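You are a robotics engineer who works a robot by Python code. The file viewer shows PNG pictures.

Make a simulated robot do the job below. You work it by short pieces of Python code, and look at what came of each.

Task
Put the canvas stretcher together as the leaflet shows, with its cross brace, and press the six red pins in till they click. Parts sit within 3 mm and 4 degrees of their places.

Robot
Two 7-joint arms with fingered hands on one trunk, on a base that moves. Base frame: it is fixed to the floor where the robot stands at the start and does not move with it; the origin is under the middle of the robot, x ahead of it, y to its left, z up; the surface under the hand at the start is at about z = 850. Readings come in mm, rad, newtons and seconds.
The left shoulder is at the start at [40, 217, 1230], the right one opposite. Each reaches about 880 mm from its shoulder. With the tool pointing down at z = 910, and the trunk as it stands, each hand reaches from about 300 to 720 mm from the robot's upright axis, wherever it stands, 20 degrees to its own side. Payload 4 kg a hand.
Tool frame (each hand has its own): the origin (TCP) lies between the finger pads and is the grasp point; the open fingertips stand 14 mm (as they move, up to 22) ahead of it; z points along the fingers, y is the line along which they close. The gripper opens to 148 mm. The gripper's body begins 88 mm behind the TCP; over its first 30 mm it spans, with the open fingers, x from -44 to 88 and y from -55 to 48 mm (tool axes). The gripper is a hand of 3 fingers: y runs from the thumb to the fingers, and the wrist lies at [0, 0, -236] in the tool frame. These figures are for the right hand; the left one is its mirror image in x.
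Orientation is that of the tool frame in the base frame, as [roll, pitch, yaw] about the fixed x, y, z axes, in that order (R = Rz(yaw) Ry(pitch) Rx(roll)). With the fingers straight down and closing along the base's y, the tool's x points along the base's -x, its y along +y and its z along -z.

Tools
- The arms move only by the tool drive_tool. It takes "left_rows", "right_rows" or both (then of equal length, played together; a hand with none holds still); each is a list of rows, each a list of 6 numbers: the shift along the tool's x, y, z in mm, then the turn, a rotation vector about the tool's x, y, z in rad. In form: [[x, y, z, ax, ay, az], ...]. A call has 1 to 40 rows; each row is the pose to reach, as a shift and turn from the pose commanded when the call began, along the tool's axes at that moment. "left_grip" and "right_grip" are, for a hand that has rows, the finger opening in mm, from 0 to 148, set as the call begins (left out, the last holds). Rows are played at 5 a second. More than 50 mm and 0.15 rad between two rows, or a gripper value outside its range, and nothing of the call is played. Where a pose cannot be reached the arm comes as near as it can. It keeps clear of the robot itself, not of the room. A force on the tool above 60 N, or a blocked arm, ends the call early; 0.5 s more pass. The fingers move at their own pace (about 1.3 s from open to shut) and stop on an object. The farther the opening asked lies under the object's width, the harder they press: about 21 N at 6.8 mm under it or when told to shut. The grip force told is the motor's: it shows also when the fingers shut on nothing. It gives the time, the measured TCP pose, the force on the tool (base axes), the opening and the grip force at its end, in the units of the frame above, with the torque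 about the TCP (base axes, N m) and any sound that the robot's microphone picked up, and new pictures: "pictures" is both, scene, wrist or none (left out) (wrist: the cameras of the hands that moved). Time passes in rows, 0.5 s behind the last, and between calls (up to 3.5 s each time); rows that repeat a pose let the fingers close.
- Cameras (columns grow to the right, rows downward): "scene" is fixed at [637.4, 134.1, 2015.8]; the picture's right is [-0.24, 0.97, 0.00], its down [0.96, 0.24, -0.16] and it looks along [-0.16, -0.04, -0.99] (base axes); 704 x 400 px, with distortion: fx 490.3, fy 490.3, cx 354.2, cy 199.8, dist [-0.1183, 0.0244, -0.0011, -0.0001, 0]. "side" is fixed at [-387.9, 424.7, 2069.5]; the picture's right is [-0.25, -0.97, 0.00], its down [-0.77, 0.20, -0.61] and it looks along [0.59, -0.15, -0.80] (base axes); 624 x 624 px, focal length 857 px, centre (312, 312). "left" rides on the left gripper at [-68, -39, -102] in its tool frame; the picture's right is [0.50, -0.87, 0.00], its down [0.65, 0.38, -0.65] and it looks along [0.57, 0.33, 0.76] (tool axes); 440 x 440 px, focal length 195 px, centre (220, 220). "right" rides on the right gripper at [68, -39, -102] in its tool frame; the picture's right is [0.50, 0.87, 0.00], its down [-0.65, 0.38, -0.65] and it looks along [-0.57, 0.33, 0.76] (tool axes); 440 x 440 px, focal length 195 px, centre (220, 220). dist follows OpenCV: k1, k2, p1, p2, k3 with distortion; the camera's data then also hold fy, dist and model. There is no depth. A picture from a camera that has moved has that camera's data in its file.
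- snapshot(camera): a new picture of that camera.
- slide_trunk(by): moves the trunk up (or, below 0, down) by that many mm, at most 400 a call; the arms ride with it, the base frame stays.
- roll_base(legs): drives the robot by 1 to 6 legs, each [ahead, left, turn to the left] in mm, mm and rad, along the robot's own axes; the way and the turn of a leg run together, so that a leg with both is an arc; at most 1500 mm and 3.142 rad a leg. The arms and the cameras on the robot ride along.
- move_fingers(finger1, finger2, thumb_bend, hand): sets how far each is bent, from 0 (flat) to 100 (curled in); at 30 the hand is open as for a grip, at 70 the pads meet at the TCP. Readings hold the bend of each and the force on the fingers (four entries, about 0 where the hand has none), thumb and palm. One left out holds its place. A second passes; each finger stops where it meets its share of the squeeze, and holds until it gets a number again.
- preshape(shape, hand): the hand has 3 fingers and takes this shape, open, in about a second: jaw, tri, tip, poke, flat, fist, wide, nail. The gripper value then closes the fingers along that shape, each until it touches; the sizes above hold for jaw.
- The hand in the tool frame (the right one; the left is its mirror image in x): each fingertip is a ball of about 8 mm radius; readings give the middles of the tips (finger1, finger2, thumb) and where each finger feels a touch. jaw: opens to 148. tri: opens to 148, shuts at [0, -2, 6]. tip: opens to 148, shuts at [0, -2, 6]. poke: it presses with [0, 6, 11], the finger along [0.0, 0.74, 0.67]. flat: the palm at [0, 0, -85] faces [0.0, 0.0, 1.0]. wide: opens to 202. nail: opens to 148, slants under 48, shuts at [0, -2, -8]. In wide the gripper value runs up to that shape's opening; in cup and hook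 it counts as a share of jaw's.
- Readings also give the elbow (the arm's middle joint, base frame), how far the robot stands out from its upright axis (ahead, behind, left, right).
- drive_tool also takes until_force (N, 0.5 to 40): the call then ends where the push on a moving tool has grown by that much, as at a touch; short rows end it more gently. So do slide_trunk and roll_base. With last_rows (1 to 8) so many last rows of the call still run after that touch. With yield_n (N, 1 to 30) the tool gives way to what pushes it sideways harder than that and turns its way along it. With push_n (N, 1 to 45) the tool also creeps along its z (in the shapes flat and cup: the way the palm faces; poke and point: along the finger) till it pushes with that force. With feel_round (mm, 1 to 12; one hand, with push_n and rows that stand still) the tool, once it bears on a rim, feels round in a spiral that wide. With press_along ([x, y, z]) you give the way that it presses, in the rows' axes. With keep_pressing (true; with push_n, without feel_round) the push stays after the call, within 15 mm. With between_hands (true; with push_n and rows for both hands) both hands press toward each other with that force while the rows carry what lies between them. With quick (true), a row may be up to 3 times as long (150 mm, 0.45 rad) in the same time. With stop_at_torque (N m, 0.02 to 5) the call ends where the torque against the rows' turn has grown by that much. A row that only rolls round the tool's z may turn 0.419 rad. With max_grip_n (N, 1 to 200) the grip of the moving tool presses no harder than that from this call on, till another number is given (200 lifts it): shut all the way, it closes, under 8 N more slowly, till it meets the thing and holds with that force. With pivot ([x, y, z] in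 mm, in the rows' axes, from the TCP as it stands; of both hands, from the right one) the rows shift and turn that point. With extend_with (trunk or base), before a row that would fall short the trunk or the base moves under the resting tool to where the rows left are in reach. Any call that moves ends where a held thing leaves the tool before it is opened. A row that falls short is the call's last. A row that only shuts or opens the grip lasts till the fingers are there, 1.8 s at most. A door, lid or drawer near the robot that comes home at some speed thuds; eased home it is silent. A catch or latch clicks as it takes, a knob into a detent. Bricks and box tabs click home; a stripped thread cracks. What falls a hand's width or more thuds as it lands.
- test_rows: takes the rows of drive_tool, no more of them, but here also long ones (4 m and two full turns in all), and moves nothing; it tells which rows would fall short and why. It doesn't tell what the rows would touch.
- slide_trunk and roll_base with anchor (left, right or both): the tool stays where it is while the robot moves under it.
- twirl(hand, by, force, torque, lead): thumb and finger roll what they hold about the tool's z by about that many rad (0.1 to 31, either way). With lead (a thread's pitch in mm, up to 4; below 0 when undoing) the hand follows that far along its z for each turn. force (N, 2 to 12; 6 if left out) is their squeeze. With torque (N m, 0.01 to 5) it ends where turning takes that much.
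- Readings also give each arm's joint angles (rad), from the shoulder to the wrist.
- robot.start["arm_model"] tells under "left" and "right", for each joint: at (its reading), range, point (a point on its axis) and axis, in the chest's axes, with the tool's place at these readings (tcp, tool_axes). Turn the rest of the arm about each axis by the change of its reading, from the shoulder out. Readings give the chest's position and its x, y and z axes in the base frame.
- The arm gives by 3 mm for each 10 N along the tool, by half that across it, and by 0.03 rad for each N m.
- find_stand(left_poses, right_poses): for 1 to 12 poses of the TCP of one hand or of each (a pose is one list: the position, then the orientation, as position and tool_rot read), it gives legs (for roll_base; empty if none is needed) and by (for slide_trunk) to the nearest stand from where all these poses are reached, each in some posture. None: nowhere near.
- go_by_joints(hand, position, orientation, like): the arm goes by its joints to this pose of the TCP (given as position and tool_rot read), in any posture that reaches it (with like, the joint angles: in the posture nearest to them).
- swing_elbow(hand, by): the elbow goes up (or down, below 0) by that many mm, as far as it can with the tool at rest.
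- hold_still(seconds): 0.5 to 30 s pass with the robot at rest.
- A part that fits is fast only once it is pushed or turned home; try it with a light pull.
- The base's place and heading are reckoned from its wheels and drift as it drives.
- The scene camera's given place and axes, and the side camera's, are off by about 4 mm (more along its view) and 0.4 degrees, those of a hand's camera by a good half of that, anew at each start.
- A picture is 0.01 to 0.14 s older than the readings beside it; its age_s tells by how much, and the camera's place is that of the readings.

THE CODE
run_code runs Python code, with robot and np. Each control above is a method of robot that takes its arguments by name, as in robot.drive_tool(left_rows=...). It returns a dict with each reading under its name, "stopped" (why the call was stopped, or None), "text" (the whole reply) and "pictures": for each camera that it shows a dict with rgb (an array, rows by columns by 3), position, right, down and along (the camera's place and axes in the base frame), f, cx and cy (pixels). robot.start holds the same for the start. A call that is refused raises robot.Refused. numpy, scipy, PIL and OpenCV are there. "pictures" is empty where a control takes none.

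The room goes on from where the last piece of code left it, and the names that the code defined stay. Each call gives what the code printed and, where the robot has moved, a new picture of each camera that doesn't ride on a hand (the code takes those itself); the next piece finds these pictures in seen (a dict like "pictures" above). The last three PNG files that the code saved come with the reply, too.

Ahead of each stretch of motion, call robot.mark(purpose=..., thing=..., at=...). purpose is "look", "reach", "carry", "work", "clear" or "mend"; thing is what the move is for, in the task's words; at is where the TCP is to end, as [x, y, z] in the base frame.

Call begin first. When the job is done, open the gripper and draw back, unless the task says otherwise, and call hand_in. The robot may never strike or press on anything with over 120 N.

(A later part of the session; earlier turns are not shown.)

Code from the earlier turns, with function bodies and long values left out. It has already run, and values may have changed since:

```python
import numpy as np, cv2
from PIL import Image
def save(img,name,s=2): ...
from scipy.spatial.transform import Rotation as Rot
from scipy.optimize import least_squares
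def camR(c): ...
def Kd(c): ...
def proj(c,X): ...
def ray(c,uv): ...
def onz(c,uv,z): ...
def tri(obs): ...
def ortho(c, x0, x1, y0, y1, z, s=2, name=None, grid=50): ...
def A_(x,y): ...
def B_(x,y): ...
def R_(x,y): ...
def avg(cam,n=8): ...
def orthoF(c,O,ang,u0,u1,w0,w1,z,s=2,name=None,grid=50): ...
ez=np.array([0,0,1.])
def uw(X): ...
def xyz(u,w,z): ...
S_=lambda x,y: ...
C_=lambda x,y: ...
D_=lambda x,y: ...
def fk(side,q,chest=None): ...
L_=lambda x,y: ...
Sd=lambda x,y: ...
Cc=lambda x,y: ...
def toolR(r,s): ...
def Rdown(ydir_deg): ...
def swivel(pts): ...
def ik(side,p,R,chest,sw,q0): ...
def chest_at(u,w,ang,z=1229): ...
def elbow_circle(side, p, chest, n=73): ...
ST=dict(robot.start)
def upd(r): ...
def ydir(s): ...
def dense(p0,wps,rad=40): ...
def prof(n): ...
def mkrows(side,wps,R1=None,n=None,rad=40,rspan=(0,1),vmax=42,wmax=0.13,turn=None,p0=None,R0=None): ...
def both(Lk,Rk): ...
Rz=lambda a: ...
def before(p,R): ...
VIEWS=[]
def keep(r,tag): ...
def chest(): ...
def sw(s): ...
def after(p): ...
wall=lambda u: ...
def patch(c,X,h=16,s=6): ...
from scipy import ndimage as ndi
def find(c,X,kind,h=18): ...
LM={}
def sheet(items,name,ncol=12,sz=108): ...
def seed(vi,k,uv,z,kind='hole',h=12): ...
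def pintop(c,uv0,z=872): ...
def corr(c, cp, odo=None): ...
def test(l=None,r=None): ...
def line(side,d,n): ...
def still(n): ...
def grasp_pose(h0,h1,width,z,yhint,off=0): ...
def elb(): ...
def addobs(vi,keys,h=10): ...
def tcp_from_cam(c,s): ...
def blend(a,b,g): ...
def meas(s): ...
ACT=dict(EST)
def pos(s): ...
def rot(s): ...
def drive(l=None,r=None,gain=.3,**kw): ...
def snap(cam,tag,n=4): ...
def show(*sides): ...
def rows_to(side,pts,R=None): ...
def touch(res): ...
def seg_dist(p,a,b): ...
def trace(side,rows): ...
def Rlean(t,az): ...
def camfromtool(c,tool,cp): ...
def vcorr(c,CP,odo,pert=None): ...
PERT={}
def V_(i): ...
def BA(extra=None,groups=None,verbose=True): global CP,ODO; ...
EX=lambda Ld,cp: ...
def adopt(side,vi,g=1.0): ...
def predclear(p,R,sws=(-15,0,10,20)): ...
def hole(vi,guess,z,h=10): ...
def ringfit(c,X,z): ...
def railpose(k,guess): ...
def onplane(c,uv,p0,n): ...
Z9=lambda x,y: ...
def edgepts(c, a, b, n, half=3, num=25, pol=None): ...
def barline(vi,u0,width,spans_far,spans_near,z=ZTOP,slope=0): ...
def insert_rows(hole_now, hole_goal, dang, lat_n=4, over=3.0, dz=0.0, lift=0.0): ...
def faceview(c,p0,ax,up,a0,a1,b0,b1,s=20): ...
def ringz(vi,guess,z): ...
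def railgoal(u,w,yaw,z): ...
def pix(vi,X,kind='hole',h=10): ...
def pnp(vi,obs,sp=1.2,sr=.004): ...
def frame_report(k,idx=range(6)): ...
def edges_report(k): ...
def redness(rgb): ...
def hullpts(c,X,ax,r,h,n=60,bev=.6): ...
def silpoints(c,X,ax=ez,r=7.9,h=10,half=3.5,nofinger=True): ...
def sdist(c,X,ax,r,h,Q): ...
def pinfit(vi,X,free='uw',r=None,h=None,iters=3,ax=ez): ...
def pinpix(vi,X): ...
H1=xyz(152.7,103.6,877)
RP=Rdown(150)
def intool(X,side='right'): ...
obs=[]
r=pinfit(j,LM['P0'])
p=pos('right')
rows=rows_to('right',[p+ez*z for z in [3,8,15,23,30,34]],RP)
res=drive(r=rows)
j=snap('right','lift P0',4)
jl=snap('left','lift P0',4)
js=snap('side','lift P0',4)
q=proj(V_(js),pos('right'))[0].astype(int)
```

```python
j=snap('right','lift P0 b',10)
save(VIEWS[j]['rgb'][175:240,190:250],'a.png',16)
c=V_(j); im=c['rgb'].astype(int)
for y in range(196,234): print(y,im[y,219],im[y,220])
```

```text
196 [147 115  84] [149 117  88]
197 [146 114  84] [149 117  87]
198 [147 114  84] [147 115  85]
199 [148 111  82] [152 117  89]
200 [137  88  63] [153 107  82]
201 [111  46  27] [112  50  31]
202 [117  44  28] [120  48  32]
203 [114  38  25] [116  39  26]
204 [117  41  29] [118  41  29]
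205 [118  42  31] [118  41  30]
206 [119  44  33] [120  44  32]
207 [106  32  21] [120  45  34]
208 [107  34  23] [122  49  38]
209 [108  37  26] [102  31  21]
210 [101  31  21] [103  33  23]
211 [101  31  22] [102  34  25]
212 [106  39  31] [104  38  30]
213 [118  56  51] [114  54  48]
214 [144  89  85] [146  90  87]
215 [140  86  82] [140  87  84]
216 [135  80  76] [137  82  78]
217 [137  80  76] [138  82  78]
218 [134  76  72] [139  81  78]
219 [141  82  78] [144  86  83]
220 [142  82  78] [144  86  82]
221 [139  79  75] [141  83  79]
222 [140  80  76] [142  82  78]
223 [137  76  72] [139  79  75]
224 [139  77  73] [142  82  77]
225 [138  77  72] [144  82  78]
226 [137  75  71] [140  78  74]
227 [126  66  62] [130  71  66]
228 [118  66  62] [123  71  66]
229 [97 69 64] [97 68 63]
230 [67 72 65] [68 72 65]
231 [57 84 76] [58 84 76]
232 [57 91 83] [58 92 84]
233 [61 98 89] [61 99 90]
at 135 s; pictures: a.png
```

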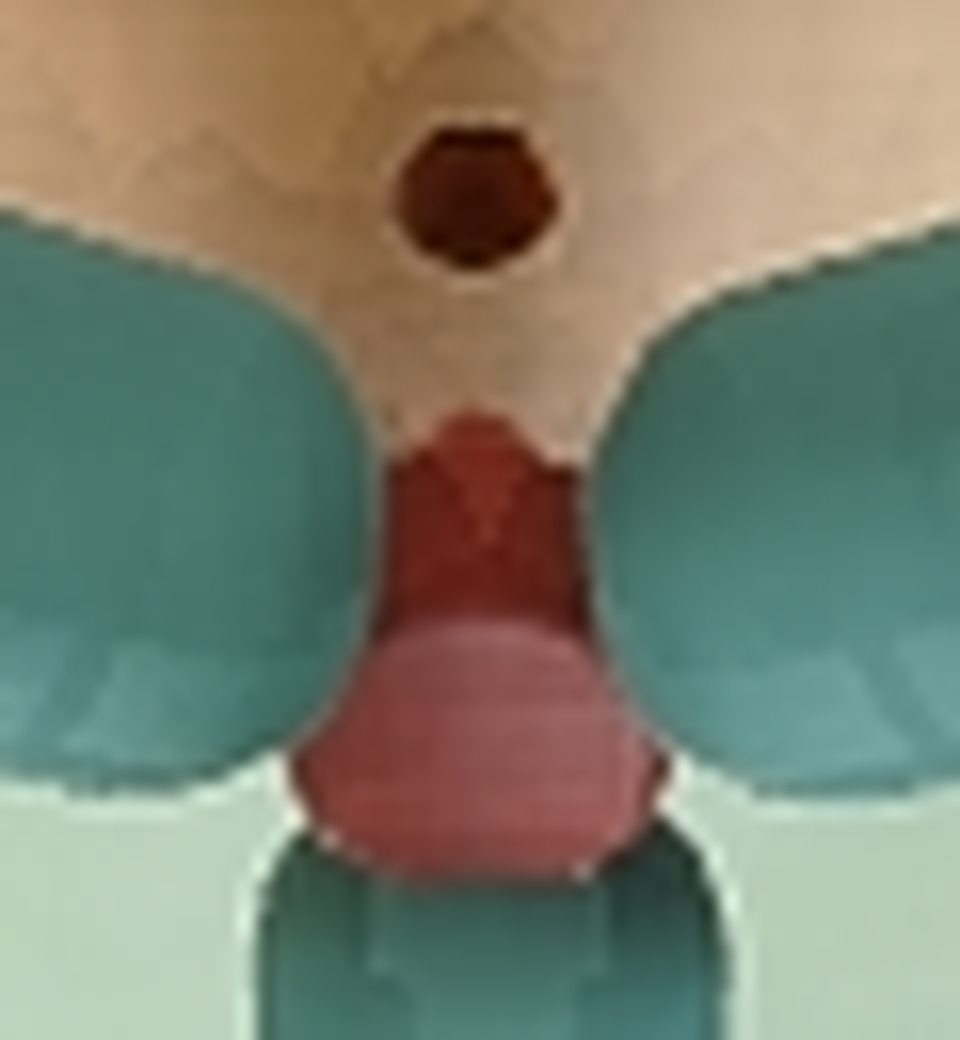

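```python
def tcam(vi):
    c=dict(V_(vi)); p,R=VIEWS[vi]['tool']
    if vi in PERT: d=PERT[vi]; p=p+d[:3]; R=Rot.from_rotvec(d[3:]).as_matrix()@R
    c['position']=R.T@(c['position']-p)
    for k in('right','down','along'): c[k]=R.T@c[k]
    return c,p,R
ct,p_,R__=tcam(j)
er=np.array([np.sqrt(3)/2,-.5,0]); el=np.array([.5,np.sqrt(3)/2,0])   # toward the camera, picture right
print(ct['position'])
def rl(X): return np.array([X@er,X@el,X[2]]).round(2)
for nm,uv,z in [('near',(219.5,213.2),-10.2),('far',(219.5,229.0),-10.2),('L',(207.6,222.5),-10),('R',(231.4,222.5),-10),('bottom',(219.5,202.9),-0.7),('tip',(219.2,200.3),9),('tip',(219.2,200.3),10),('tip',(219.2,200.3),11)]:
    print(nm,rl(onz(ct,uv,z)))
zb=p_[2]-870.2
for uv in [(219.2,182.2),(219.2,191.3),(214.2,186.8),(224.4,186.8)]: print('blockhole',rl(onz(ct,uv,zb)))
print(np.array(ST['right_fingertips']).mean(0))
for k in ['P1','P3','P5']:
    r=pinfit(j,LM[k]); print(k,uw(r[0]).round(2),uw(LM[k]).round(2),round(r[3],2),r[4])
print(uw(ringz(j,H1,877)))
```

```text
[  69.69  -39.67 -102.36]
near [  6.4   0.2 -10.2]
far [ -6.76   0.19 -10.2 ]
L [ -1.31  -7.34 -10.  ]
R [ -1.28   7.73 -10.  ]
bottom [ 7.24  0.17 -0.7 ]
tip [ 2.49 -0.06  9.  ]
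tip [ 1.79 -0.07 10.  ]
tip [ 1.09 -0.07 11.  ]
blockhole [ 3.3  -0.15 32.48]
blockhole [-5.04 -0.17 32.48]
blockhole [-0.85 -4.14 32.48]
blockhole [-0.83  3.98 32.48]
[-0.07  0.1  -8.8 ]
P1 [152.17  58.68 880.56] [153.19  59.39 880.56] 0.45 48
P3 [207.13  58.57 880.56] [208.16  58.89 880.56] 0.19 48
P5 [262.13  58.07 880.56] [263.26  58.29 880.56] 0.2 48
[151.63 102.67 877.42]
at 135 s; pictures: none, as the robot has not moved
```

```python
T1=ringz(j,H1,877); ztop=T1[2]
rows=mkrows('right',[np.r_[T1[:2],ztop+22]],R1=RP,n=6)
res=drive(r=rows); show('right')
j=snap('right','over H1',8); print(j); save(VIEWS[j]['rgb'][150:250,170:270],'a.png',10)
```

```text
right meas-pred [-0.2  0.7 -1.1] [ 0.12 -0.23  0.06] 
   ["right joints allow a turn about the tool's z of: [2.443, -4.189]"]
right t 136.3 uwz [151.6 102.9 899.1] ydir 150.02 tilt [ 0.08 -0.  ] F [-0.1 -0.7 -0.7] T [-0.01  0.    0.01] gap 12.7 gf 6.5
   q [1.108, 1.107, -1.314, 2.063, -2.414, 1.841, 0.979] elbow [ -20.  326. 1158.] clear 113 tips [[11.9, 5.8, -7.7], [-11.8, 7.2, -9.1], [-0.3, -14.1, -8.9]] ff [4.7, 4.3, 0.0, 0.0, 5.3, 0.1]
87
at 136 s; pictures: scene, side, a.png
```

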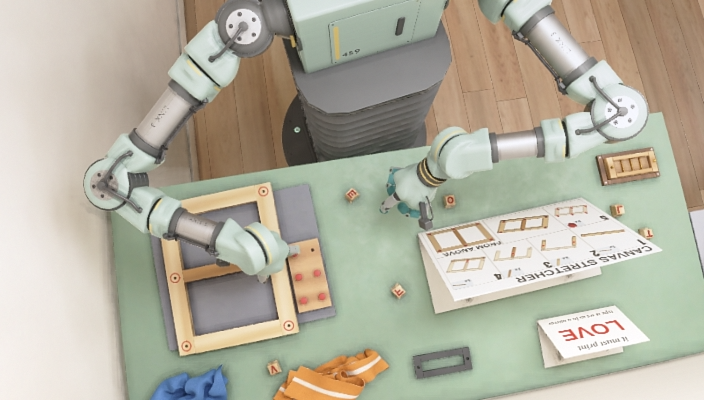

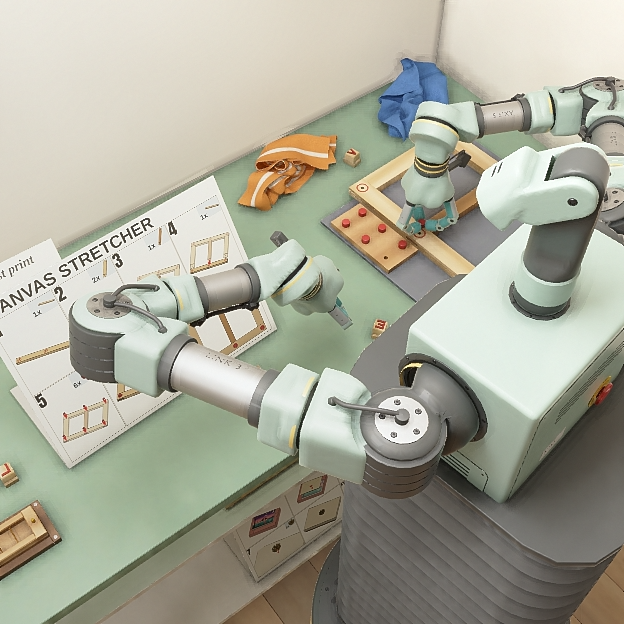

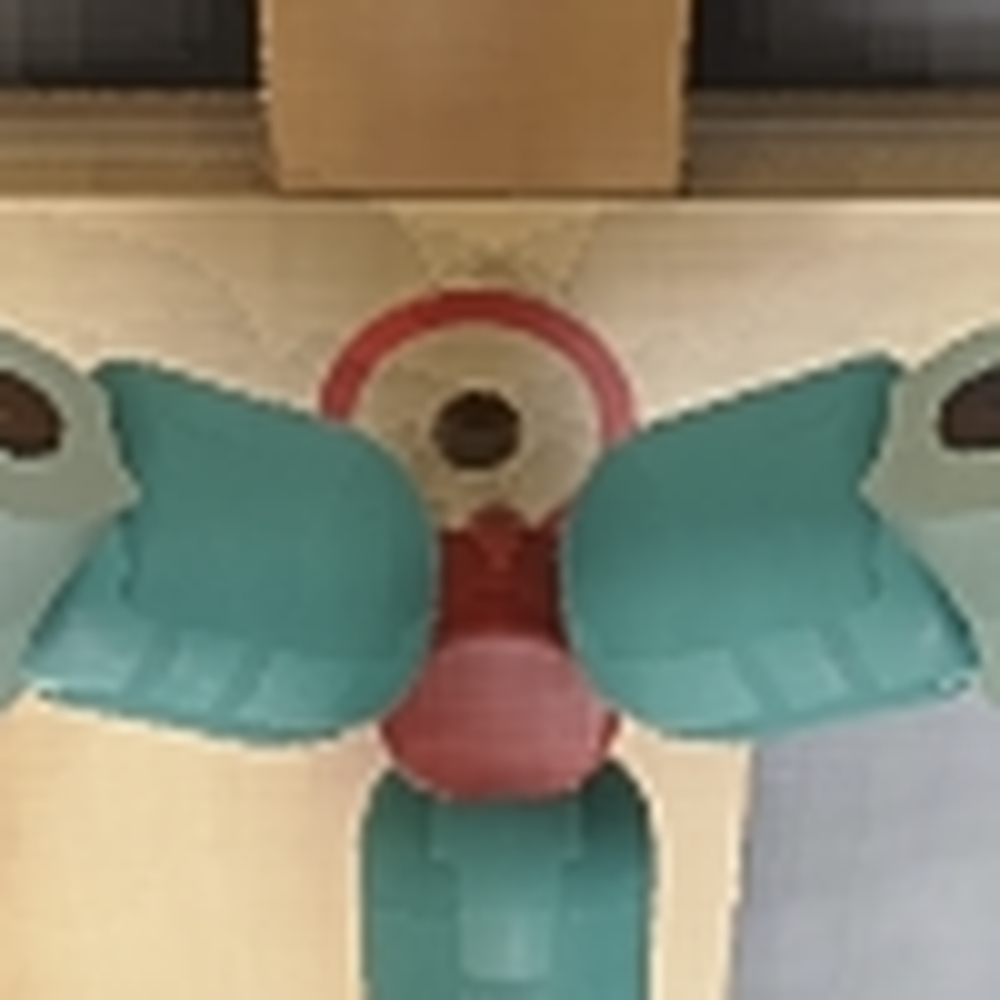

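```python
def samp(c,U):
    U=np.asarray(U,np.float32); return cv2.remap(c['rgb'].astype(np.float32),U[:,0][None],U[:,1][None],cv2.INTER_LINEAR)[0]
def ringtool(vi,X,iters=4,verbose=True,rad=10.705):
    """hole + partly hidden ring, in tool axes; X = guess"""
    c,p,R=tcam(vi); X=np.array(X,float)
    # rough: darkest blob near the guess
    uv=proj(c,X)[0]; im=c['rgb'].astype(float); g=ndi.gaussian_filter(im[...,0]+3*np.maximum(im[...,1]-im[...,0],0)+3*np.maximum(im[...,0]-1.8*im[...,1],0),2)
    yy,xx=np.mgrid[:440,:440]; i=np.unravel_index(np.argmin(g+1e3*(np.hypot(xx-uv[0],yy-uv[1])>9)),g.shape); X=onz(c,(i[1],i[0]),X[2]); rh=3.3
    for it in range(iters):
        QR=[];QH=[]
        for a in np.linspace(0,2*np.pi,72,endpoint=False):
            d=np.array([np.cos(a),np.sin(a),0]); t=np.arange(rad-3.4,rad+3.41,.1); U=proj(c,X+t[:,None]*d); f=samp(c,U)
            ch=f[:,0]-1.2*f[:,1]; wood=lambda x:(x[0]>x[1]+4)and(x[0]<1.55*x[1])and x[0]>70
            if wood(f[:5].mean(0)) and wood(f[-5:].mean(0)) and (f[:,0]>f[:,1]+4).all():
                lg=np.linspace(f[:5,1].mean(),f[-5:,1].mean(),len(t)); al=1-f[:,1]/lg
                if ch.max()>35 and al.max()>.3:
                    w=np.clip(al/al.max()-.3,0,.4); QR.append(proj(c,X+(w@t/w.sum())*d)[0])
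            t=np.arange(1.3,5.31,.1); U=proj(c,X+t[:,None]*d); f=samp(c,U)
            if wood(f[-5:].mean(0)) and (f[:,0]<1.9*f[:,1]+10).all() and f[:5,0].mean()<.7*f[-5:,0].mean():
                al=(f[:,0]-f[:5,0].mean())/(f[-5:,0].mean()-f[:5,0].mean()); k=np.where((al[:-1]<.5)&(al[1:]>=.5))[0]
                if len(k): k=k[-1]; QH.append(proj(c,X+(t[k]+.1*(.5-al[k])/(al[k+1]-al[k]))*d)[0])
        VR=np.array([ray(c,q) for q in QR]); VH=np.array([ray(c,q) for q in QH]).reshape(-1,3)
        def on(V,z): return c['position']+V*((z-c['position'][2])/V[:,2])[:,None]
        def f_(x): return np.r_[np.linalg.norm(on(VR,x[2])[:,:2]-x[:2],axis=1)-rad,.6*(np.linalg.norm(on(VH,x[2])[:,:2]-x[:2],axis=1)-x[3]),.05*(x[3]-3.3)]
        s=least_squares(f_,np.r_[X,rh],loss='soft_l1',f_scale=.2); X=s.x[:3]; rh=s.x[3]
    if verbose: print('ring rl',rl(X),'rh %.2f n %d %d rms %.2f'%(rh,len(QR),len(QH),np.sqrt(np.mean(s.fun**2))),'uwz',uw(p+R@X).round(2))
    return X
X=ringtool(j,[0,0,22])
print(uw(ringz(83,H1,877)))
ct,p_,R__=tcam(83); ringtool(83,R__.T@(H1-p_))
ct,p_,R__=tcam(j)
for z in (21,22,23): print(rl(onz(ct,proj(ct,X)[0],z)))
# width of the rail as a check of height
im=VIEWS[j]['rgb'].astype(int); print([(y,im[y,205].tolist()) for y in range(166,173)])
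```

```text
ring rl [-0.38 -1.64 23.12] rh 3.38 n 32 72 rms 0.08 uwz [153.24 102.51 875.97]
[151.63 102.67 877.42]
ring rl [86.27  0.14 25.92] rh 3.36 n 59 72 rms 0.05 uwz [151.61 102.68 876.78]
[ 0.98 -1.6  21.  ]
[ 0.34 -1.62 22.  ]
[-0.3  -1.63 23.  ]
[(166, [145, 109, 68]), (167, [147, 111, 71]), (168, [145, 111, 73]), (169, [102, 70, 34]), (170, [154, 126, 88]), (171, [148, 121, 81]), (172, [149, 123, 83])]
at 136 s; pictures: none, as the robot has not moved
```

```python
PINT=er*(-0.2)+el*0.0
def insert_rows(X,pin,hs):
    d=(X-pin); return np.array([[d[0],d[1],X[2]-h,0,0,0] for h in hs])
robot.mark(purpose='work',thing='red pin 1',at=[float(x) for x in H1[:2]]+[877.])
rows=insert_rows(X,PINT,[19,15,13,11.5,10,8.5,7,5.5,4,3,2,1,0])
z0=pos('right')[2]-X[2]
res=drive(r=rows,until_force=4); show('right'); touch(res); print('height',ACT['right'][0][2]-z0)
j=snap('right','in H1',8); print(j); save(VIEWS[j]['rgb'][150:250,170:270],'a.png',10)
```

```text
right meas-pred [-1.  -0.6  5.4] [ 0.03 -0.06  0.06] RESET
   ["right joints allow a turn about the tool's z of: [2.443, -4.189]", "stopped in row 11 (right hand): the force on the tool changed by as much as was asked; the commanded pose now lies on the row's line, as far along as the tool got"]
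right t 138.9 uwz [152.2 102.1 881.3] ydir 150.07 tilt [ 0.14 -0.  ] F [-0.1 -0.3 -0.7] T [-0.03 -0.03 -0.01] gap 12.8 gf 6.1
   q [1.072, 1.093, -1.319, 2.039, -2.429, 1.805, 0.988] elbow [ -22.  324. 1149.] clear 114 tips [[11.9, 5.3, -8.9], [-12.1, 6.0, -9.4], [-0.3, -14.1, -8.9]] ff [3.9, 5.0, 0.0, 0.0, 5.0, 0.1]
['right_touch: [[6.3, 2.8, -8.6], [-6.2, 3.2, -8.9], [-0.8, -9.3, -9.4]]']
height 5.354157975050953
88
at 139 s; pictures: scene, side, a.png
```

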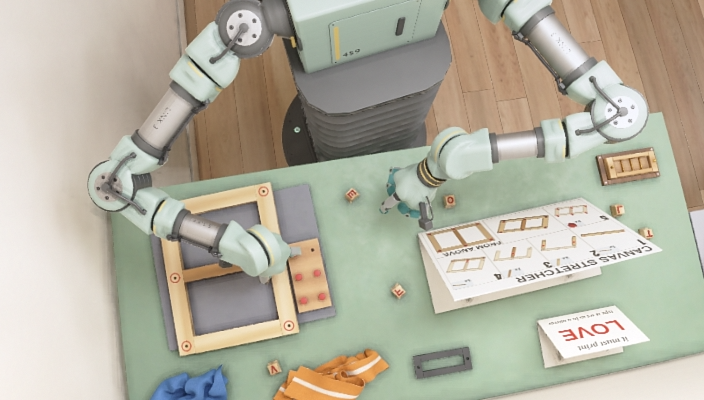

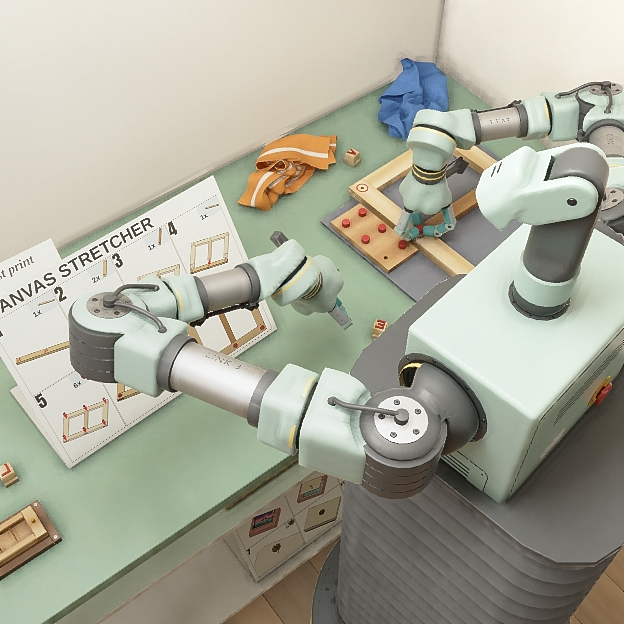

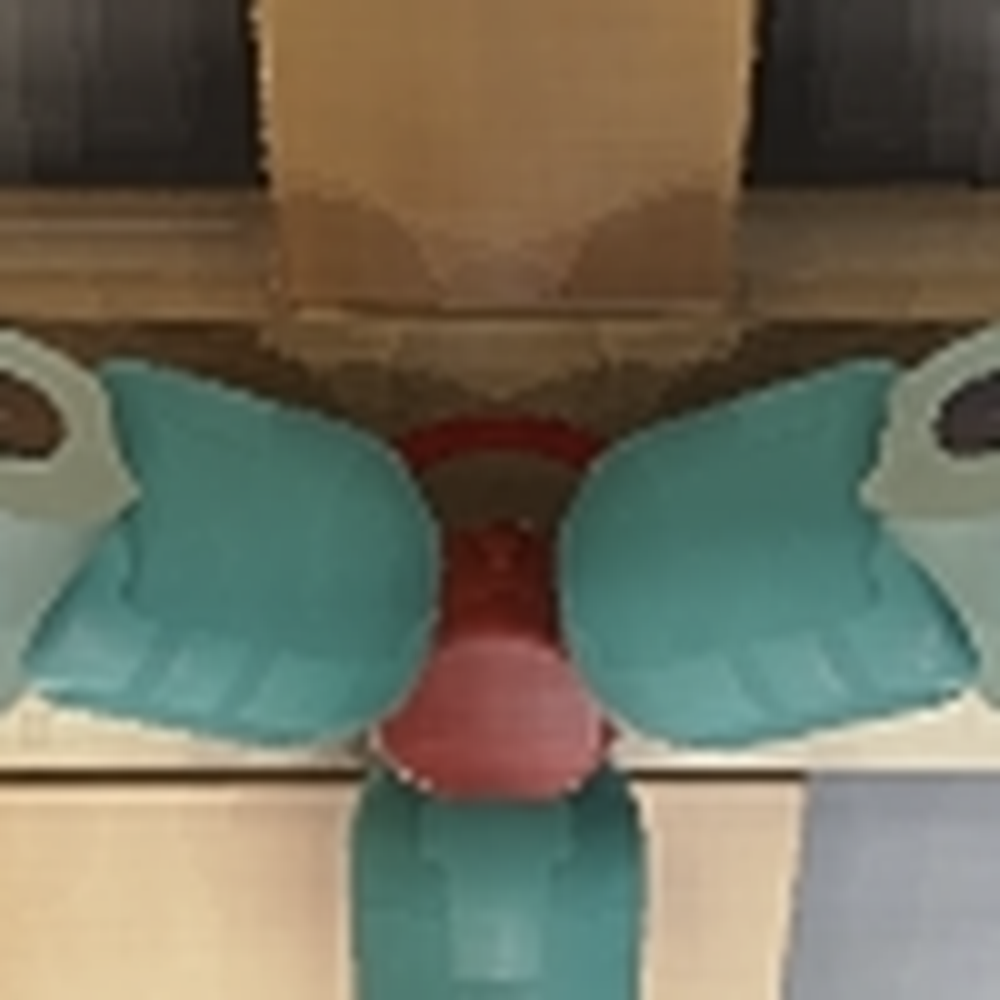

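```python
def edgey(vi,x0,x1,y0,y1,ch=0):
    im=VIEWS[vi]['rgb'].astype(float)[y0:y1,x0:x1,ch].mean(1); return [(y0+i,int(v)) for i,v in enumerate(im)]
print(edgey(j,178,190,178,187)); print(edgey(j,178,190,223,232)); print(edgey(j,218,222,188,206,0)); print(edgey(j,218,222,188,206,1))
ct,p_,R__=tcam(j)
for z in (3,4,5,6,7,8): print(z,rl(onz(ct,(184,181.5),z)),rl(onz(ct,(184,226.7),z)),rl(onz(ct,(219.7,193.0),z)))
save(VIEWS[j]['rgb'],'a.png',2.5)
jl=snap('left','in H1',8); q=proj(V_(jl),H1)[0].astype(int); save(VIEWS[jl]['rgb'][max(0,q[1]-50):q[1]+50,q[0]-50:q[0]+50],'b.png',8)
```

```text
[(178, 112), (179, 121), (180, 121), (181, 118), (182, 72), (183, 69), (184, 71), (185, 66), (186, 75)]
[(223, 205), (224, 212), (225, 219), (226, 198), (227, 64), (228, 143), (229, 235), (230, 220), (231, 215)]
[(188, 90), (189, 85), (190, 66), (191, 70), (192, 64), (193, 72), (194, 63), (195, 68), (196, 60), (197, 55), (198, 50), (199, 50), (200, 51), (201, 54), (202, 54), (203, 62), (204, 72), (205, 71)]
[(188, 70), (189, 65), (190, 44), (191, 38), (192, 19), (193, 21), (194, 20), (195, 41), (196, 43), (197, 42), (198, 37), (199, 37), (200, 36), (201, 37), (202, 26), (203, 23), (204, 29), (205, 24)]
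3 [ 20.56 -21.5    3.  ] [-16.94 -25.97   3.  ] [12.33  0.29  3.  ]
4 [ 19.99 -21.7    4.  ] [-17.86 -26.22   4.  ] [11.68  0.29  4.  ]
5 [ 19.43 -21.91   5.  ] [-18.78 -26.48   5.  ] [11.04  0.29  5.  ]
6 [ 18.86 -22.12   6.  ] [-19.7  -26.73   6.  ] [10.39  0.29  6.  ]
7 [ 18.3  -22.33   7.  ] [-20.62 -26.98   7.  ] [9.75 0.29 7.  ]
8 [ 17.73 -22.54   8.  ] [-21.55 -27.23   8.  ] [9.11 0.29 8.  ]
at 139 s; pictures: a.png, b.png
```

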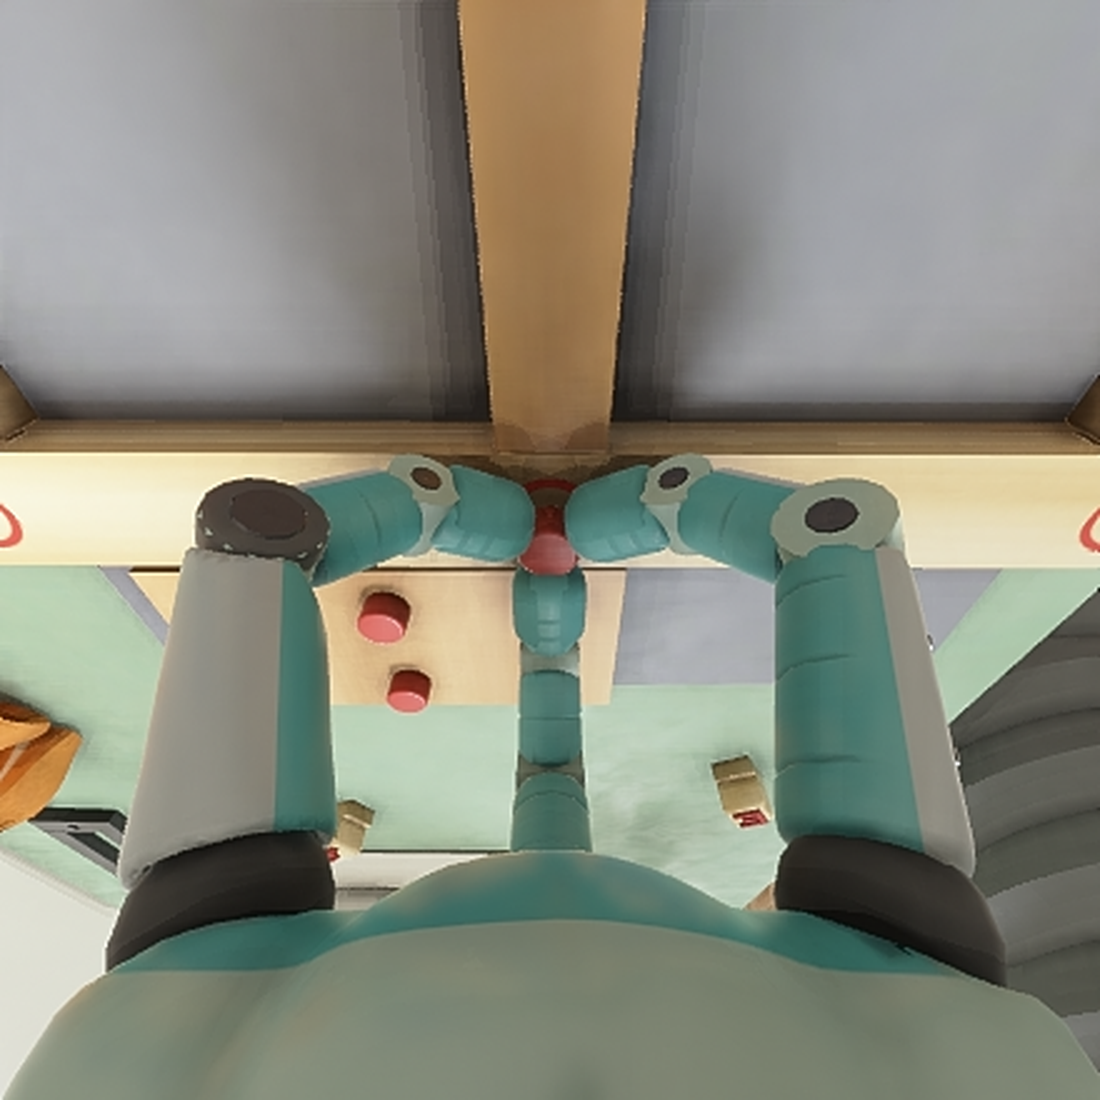

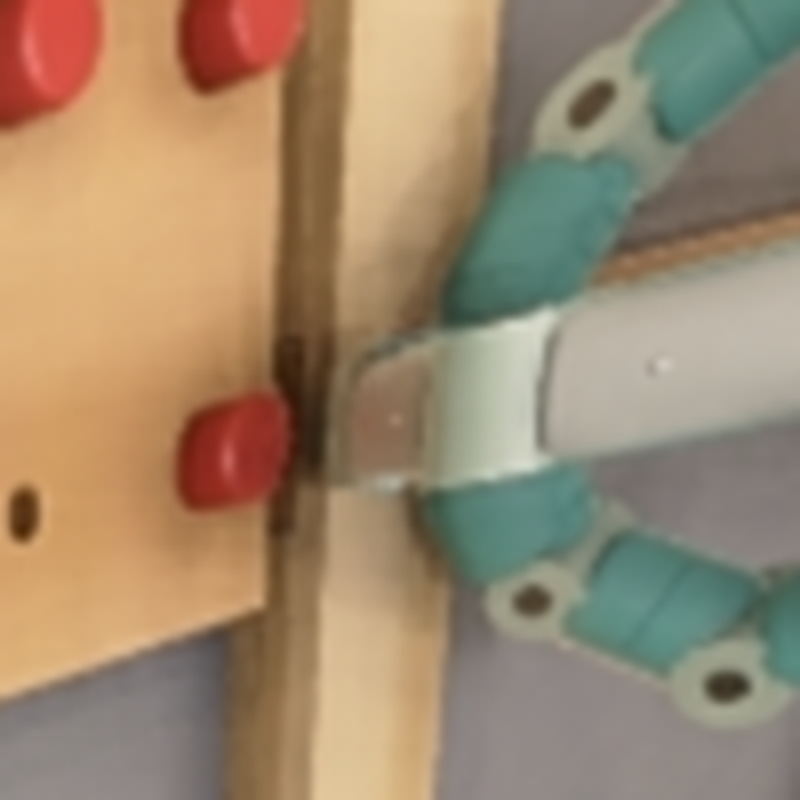

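```python
rows=np.array([[0,0,z,0,0,0] for z in [0,0.5,1.5,3,4.5,6,7,8,9,10,11]])
res=drive(r=rows,until_force=25,right_grip=0,max_grip_n=14); show('right'); touch(res); print('height',ACT['right'][0][2]-z0)
j=snap('right','press H1',8); print(j); save(VIEWS[j]['rgb'][150:250,170:270],'a.png',10)
```

```text
right meas-pred [ 0.8 -0.1  2.5] [0.14 0.17 0.02] 
   ["right joints allow a turn about the tool's z of: [2.443, -4.363]"]
right t 141.4 uwz [152.2 102.1 875. ] ydir 150.08 tilt [ 0.12 -0.06] F [-1.4  0.2 13.1] T [-0.03 -0.    0.04] gap 13.6 gf 14.0
   q [1.059, 1.086, -1.319, 2.019, -2.428, 1.789, 0.984] elbow [ -21.  322. 1145.] clear 116 tips [[11.4, 5.8, -10.5], [-12.1, 6.0, -9.8], [-0.2, -13.1, -10.3]] ff [13.8, 13.8, 0.0, 0.0, 14.2, 0.0]
['right_touch: [[6.5, 3.8, -9.0], [-7.1, 3.2, -10.0], [-1.0, -8.3, -9.5]]']
height -0.9575254934148916
90
at 141 s; pictures: scene, side, a.png
```

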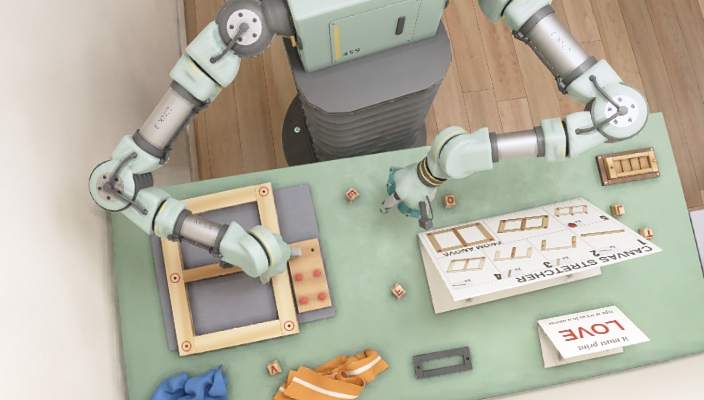

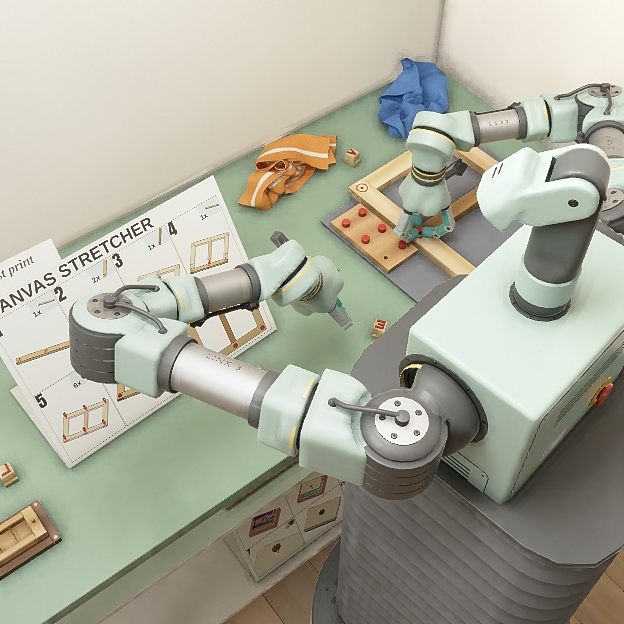

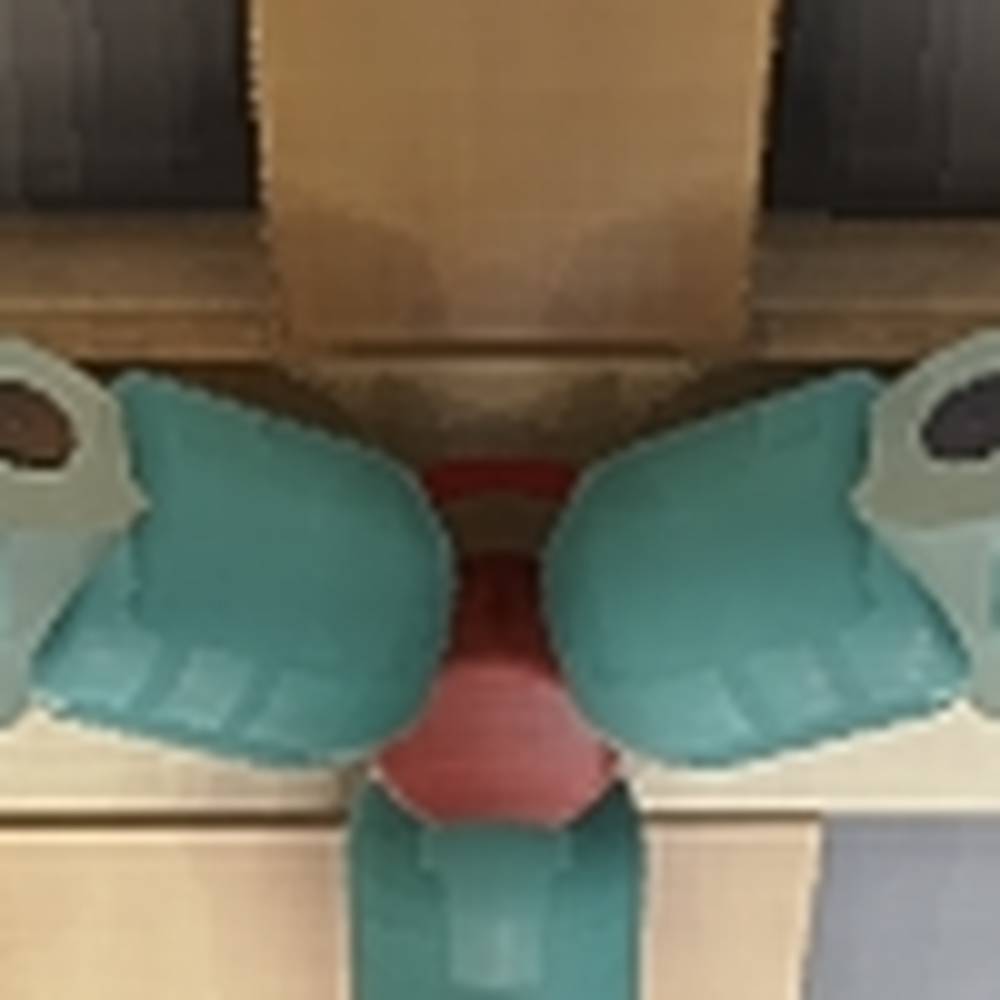

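```python
print(res['text'])
print(edgey(j,178,190,181,190)); print(edgey(j,178,190,227,236)); print(edgey(j,218,222,192,236,0)); print(edgey(j,218,222,192,236,1))
ct,p_,R__=tcam(j)
for z in (-1,0,1,2): print(z,rl(onz(ct,(184,185.5),z)),rl(onz(ct,(184,231.0),z)),rl(onz(ct,(219.7,197.0),z)))
for z in (-14,-13,-12,-11,-10): print(z,rl(onz(ct,(219.5,215.5),z)),rl(onz(ct,(219.5,231.5),z)),rl(onz(ct,(219.5,205),z+9.5)))
```

```text
clock: 141.4
left_position: [460.2, 167.2, 960.1]
left_tool_rot: [-2.531, 0.0, -2.339]
left_ft_force: [-0.1, -0.2, 0.3]
left_ft_torque: [-0.02, -0.03, 0.03]
left_finger_gap: 0.0
left_finger_force: 0.0
left_shape: poke
left_bend: [78.0, 78.0, 89.0]
left_finger forces: [0.0, 0.0, 0.0, 0.0, 0.1, 0.1]
left_fingertips: [[-16.2, 9.8, -33.5], [16.9, 8.4, -32.0], [-0.1, 0.5, 5.9]]
left_joint angles: [1.604, 0.435, -1.915, 2.225, -2.389, 0.909, 0.464]
left_elbow: [250.0, 503.4, 1238.0]
right_position: [622.0, -52.8, 876.4]
right_tool_rot: [3.141, 0.004, -1.644]
right_ft_force: [-1.2, -0.8, 13.1]
right_ft_torque: [-0.03, -0.01, 0.04]
right_finger_gap: 13.6
right_finger_force: 14.0
right_shape: nail
right_bend: [73.0, 73.0, 60.0]
right_finger forces: [13.8, 13.8, 0.0, 0.0, 14.2, 0.0]
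right_fingertips: [[11.4, 5.8, -10.5], [-12.1, 6.0, -9.8], [-0.2, -13.1, -10.3]]
right_touch: [[6.5, 3.8, -9.0], [-7.1, 3.2, -10.0], [-1.0, -8.3, -9.5]]
right_joint angles: [1.059, 1.086, -1.319, 2.019, -2.428, 1.789, 0.984]
right_elbow: [560.6, -326.4, 1145.1]
right joints allow a turn about the tool's z of: [2.443, -4.363]
trunk travel left (down, up): [-406.0, 100.0]
robot x, y, heading: [101.6, 9.6, 0.549]
stands out: [471.0, 276.0, 412.0, 599.0]
chest position: [108.3, 10.7, 1234.3]
chest axes: [[0.8524, 0.5228, -0.0029], [-0.5228, 0.8524, 0.0007], [0.0028, 0.001, 1.0]]
[(181, 104), (182, 111), (183, 116), (184, 112), (185, 112), (186, 51), (187, 64), (188, 86), (189, 91)]
[(227, 211), (228, 209), (229, 213), (230, 225), (231, 118), (232, 107), (233, 238), (234, 222), (235, 217)]
[(192, 70), (193, 63), (194, 64), (195, 69), (196, 62), (197, 67), (198, 60), (199, 58), (200, 51), (201, 48), (202, 48), (203, 49), (204, 52), (205, 41), (206, 41), (207, 45), (208, 48), (209, 51), (210, 50), (211, 53), (212, 59), (213, 66), (214, 72), (215, 88), (216, 120), (217, 150), (218, 144), (219, 148), (220, 145), (221, 149), (222, 147), (223, 146), (224, 149), (225, 148), (226, 152), (227, 149), (228, 146), (229, 137), (230, 131), (231, 116), (232, 83), (233, 67), (234, 65), (235, 68)]
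[(192, 55), (193, 49), (194, 46), (195, 41), (196, 19), (197, 17), (198, 19), (199, 32), (200, 35), (201, 35), (202, 35), (203, 34), (204, 36), (205, 19), (206, 14), (207, 15), (208, 16), (209, 17), (210, 15), (211, 17), (212, 20), (213, 23), (214, 25), (215, 35), (216, 57), (217, 83), (218, 77), (219, 84), (220, 82), (221, 85), (222, 83), (223, 81), (224, 82), (225, 81), (226, 83), (227, 78), (228, 75), (229, 68), (230, 69), (231, 77), (232, 83), (233, 94), (234, 102), (235, 109)]
-1 [ 20.14 -20.98  -1.  ] [-17.47 -25.47  -1.  ] [11.96  0.3  -1.  ]
0 [ 19.54 -21.19   0.  ] [-18.43 -25.73   0.  ] [11.29  0.3   0.  ]
1 [ 18.95 -21.41   1.  ] [-19.4  -25.99   1.  ] [10.62  0.3   1.  ]
2 [ 18.36 -21.62   2.  ] [-20.36 -26.24   2.  ] [9.95 0.3  2.  ]
-14 [  7.71   0.21 -14.  ] [ -5.34   0.2  -14.  ] [ 8.36  0.19 -4.5 ]
-13 [  6.89   0.21 -13.  ] [ -6.31   0.2  -13.  ] [ 7.63  0.18 -3.5 ]
-12 [  6.07   0.21 -12.  ] [ -7.28   0.2  -12.  ] [ 6.9   0.18 -2.5 ]
-11 [  5.25   0.2  -11.  ] [ -8.24   0.2  -11.  ] [ 6.16  0.18 -1.5 ]
-10 [  4.43   0.2  -10.  ] [ -9.21   0.19 -10.  ] [ 5.43  0.17 -0.5 ]
at 141 s; pictures: none, as the robot has not moved
```

```python
rows=np.array([[0,0,z,0,0,0] for z in [1.2,2.4,3.6,4.8,6,7,8]])
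res=drive(r=rows,until_force=20); show('right'); touch(res); print('height',ACT['right'][0][2]-z0)
j=snap('right','press H1',8); print(j); save(VIEWS[j]['rgb'][150:250,170:270],'a.png',10)
```

```text
right meas-pred [ 1.4 -0.9  3.5] [0.56 0.2  0.01] RESET
   ["right joints allow a turn about the tool's z of: [2.269, -4.363]", 'heard: snap']
right t 143.0 uwz [153.5 101.8 873.6] ydir 150.09 tilt [ 0.18 -0.66] F [-2.1  3.7 23.5] T [ 0.34  0.03 -0.01] gap 14.5 gf 14.0
   q [1.047, 1.086, -1.312, 2.012, -2.423, 1.772, 0.984] elbow [ -23.  323. 1142.] clear 116 tips [[11.4, 5.8, -10.5], [-11.0, 6.2, -9.8], [-0.2, -13.1, -10.3]] ff [17.4, 26.7, 0.0, 0.0, 16.8, 0.1]
['right_touch: [[7.0, 4.0, -9.0], [-6.9, 3.0, -9.4], [0.5, -9.1, -8.5]]']
height -2.3557074974894476
91
at 143 s; pictures: scene, side, a.png
```

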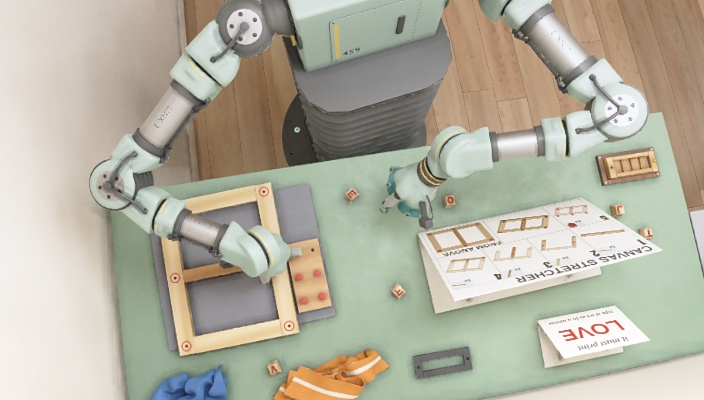

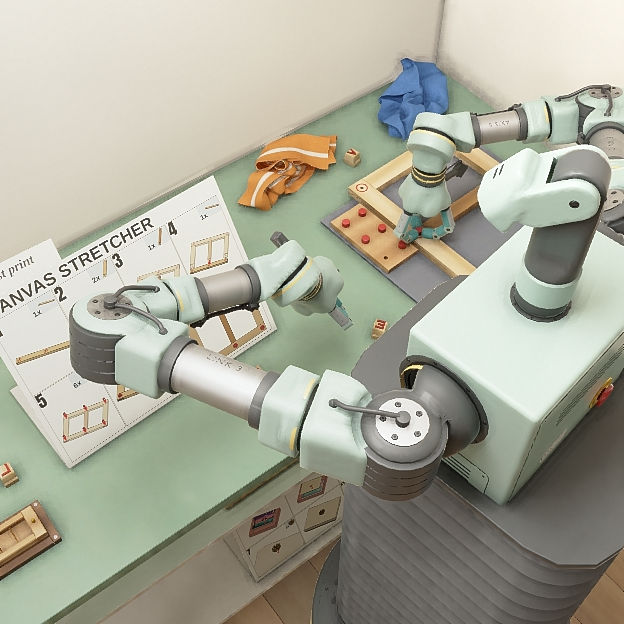

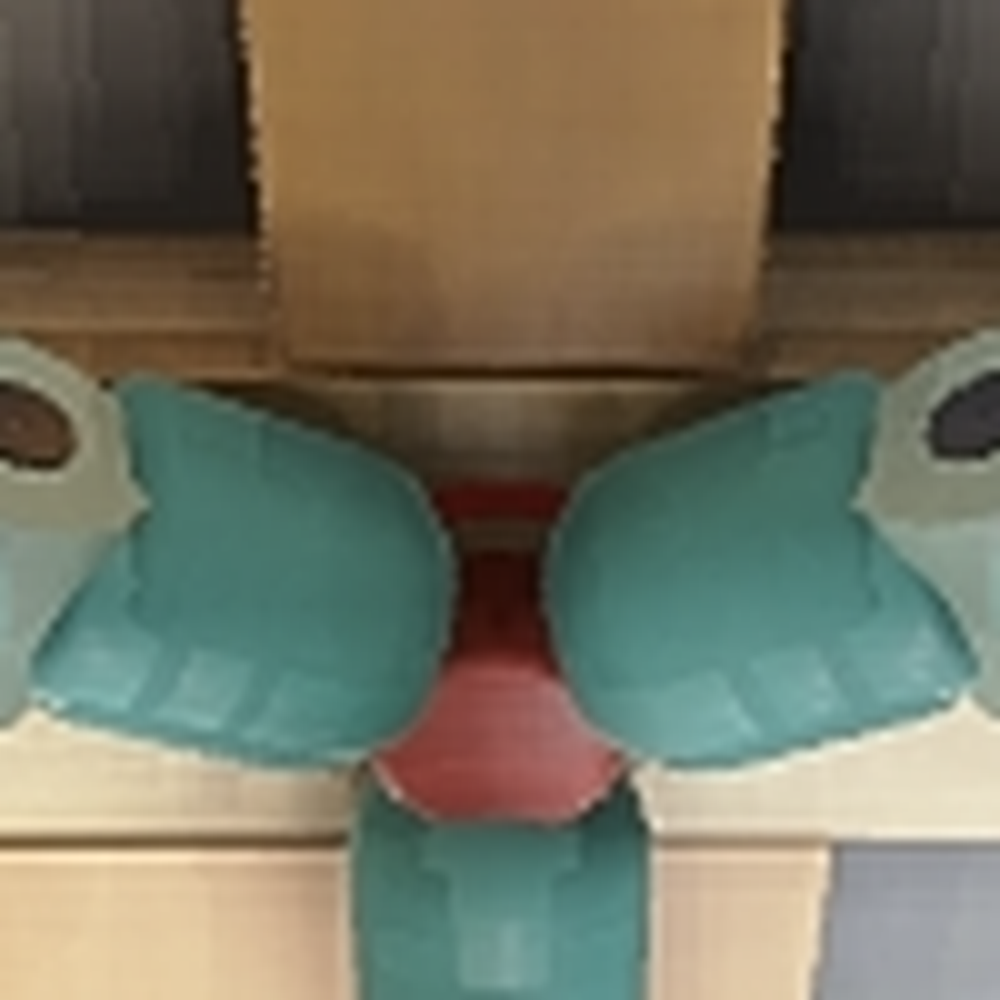

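```python
def onx(c,uv,x):
    v=ray(c,uv); return c['position']+v*(x-c['position'][0])/v[0]
ct,_,_=tcam(81)
for x in (7,8,9): print(x,onx(ct,(163.7,187.8),x).round(1),onx(ct,(99.6,206.4),x).round(1))
for uv in [(148.2,182.5),(154.5,178.8),(163,179.8),(172,184)]: print(uv,onx(ct,uv,8).round(1))
# thumb seen square-on
def plane_img(vi,x,name):
    c,_,_=tcam(vi); ys=np.arange(-90,10,.1); zs=np.arange(-60,10,.1); YY,ZZ=np.meshgrid(ys,zs); U=proj(c,np.c_[np.full(YY.size,x),YY.ravel(),ZZ.ravel()]).astype(np.float32)
    im=np.ascontiguousarray(cv2.remap(c['rgb'],U[:,0].reshape(YY.shape),U[:,1].reshape(YY.shape),cv2.INTER_CUBIC))
    for y in range(-90,10,10): cv2.line(im,((y+90)*10,0),((y+90)*10,699),(0,0,255),1); cv2.putText(im,str(y),((y+90)*10+2,12),0,.45,(255,255,255),1)
    for z in range(-60,10,10): cv2.line(im,(0,(z+60)*10),(999,(z+60)*10),(0,0,255),1); cv2.putText(im,str(z),(2,(z+60)*10-2),0,.45,(255,255,255),1)
    Image.fromarray(im).save(name)
plane_img(81,8,'a.png'); plane_img(82,8,'b.png')
jl=snap('left','in H1',8); q=proj(V_(jl),H1)[0].astype(int); save(VIEWS[jl]['rgb'][max(0,q[1]-50):q[1]+50,q[0]-50:q[0]+50],'c.png',8)
```

```text
7 [  7.  -38.3 -12. ] [  7.  -57.5 -41.6]
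8 [  8.  -38.4 -13.5] [  8.  -57.2 -42.5]
9 [  9.  -38.4 -14.9] [  9.  -57.  -43.5]
(148.2, 182.5) [  8.  -46.3 -14.8]
(154.5, 178.8) [  8.  -44.4  -9.3]
(163, 179.8) [  8.  -40.3  -6.7]
(172, 184) [  8.  -35.1  -6.7]
at 143 s; pictures: a.png, b.png, c.png
```

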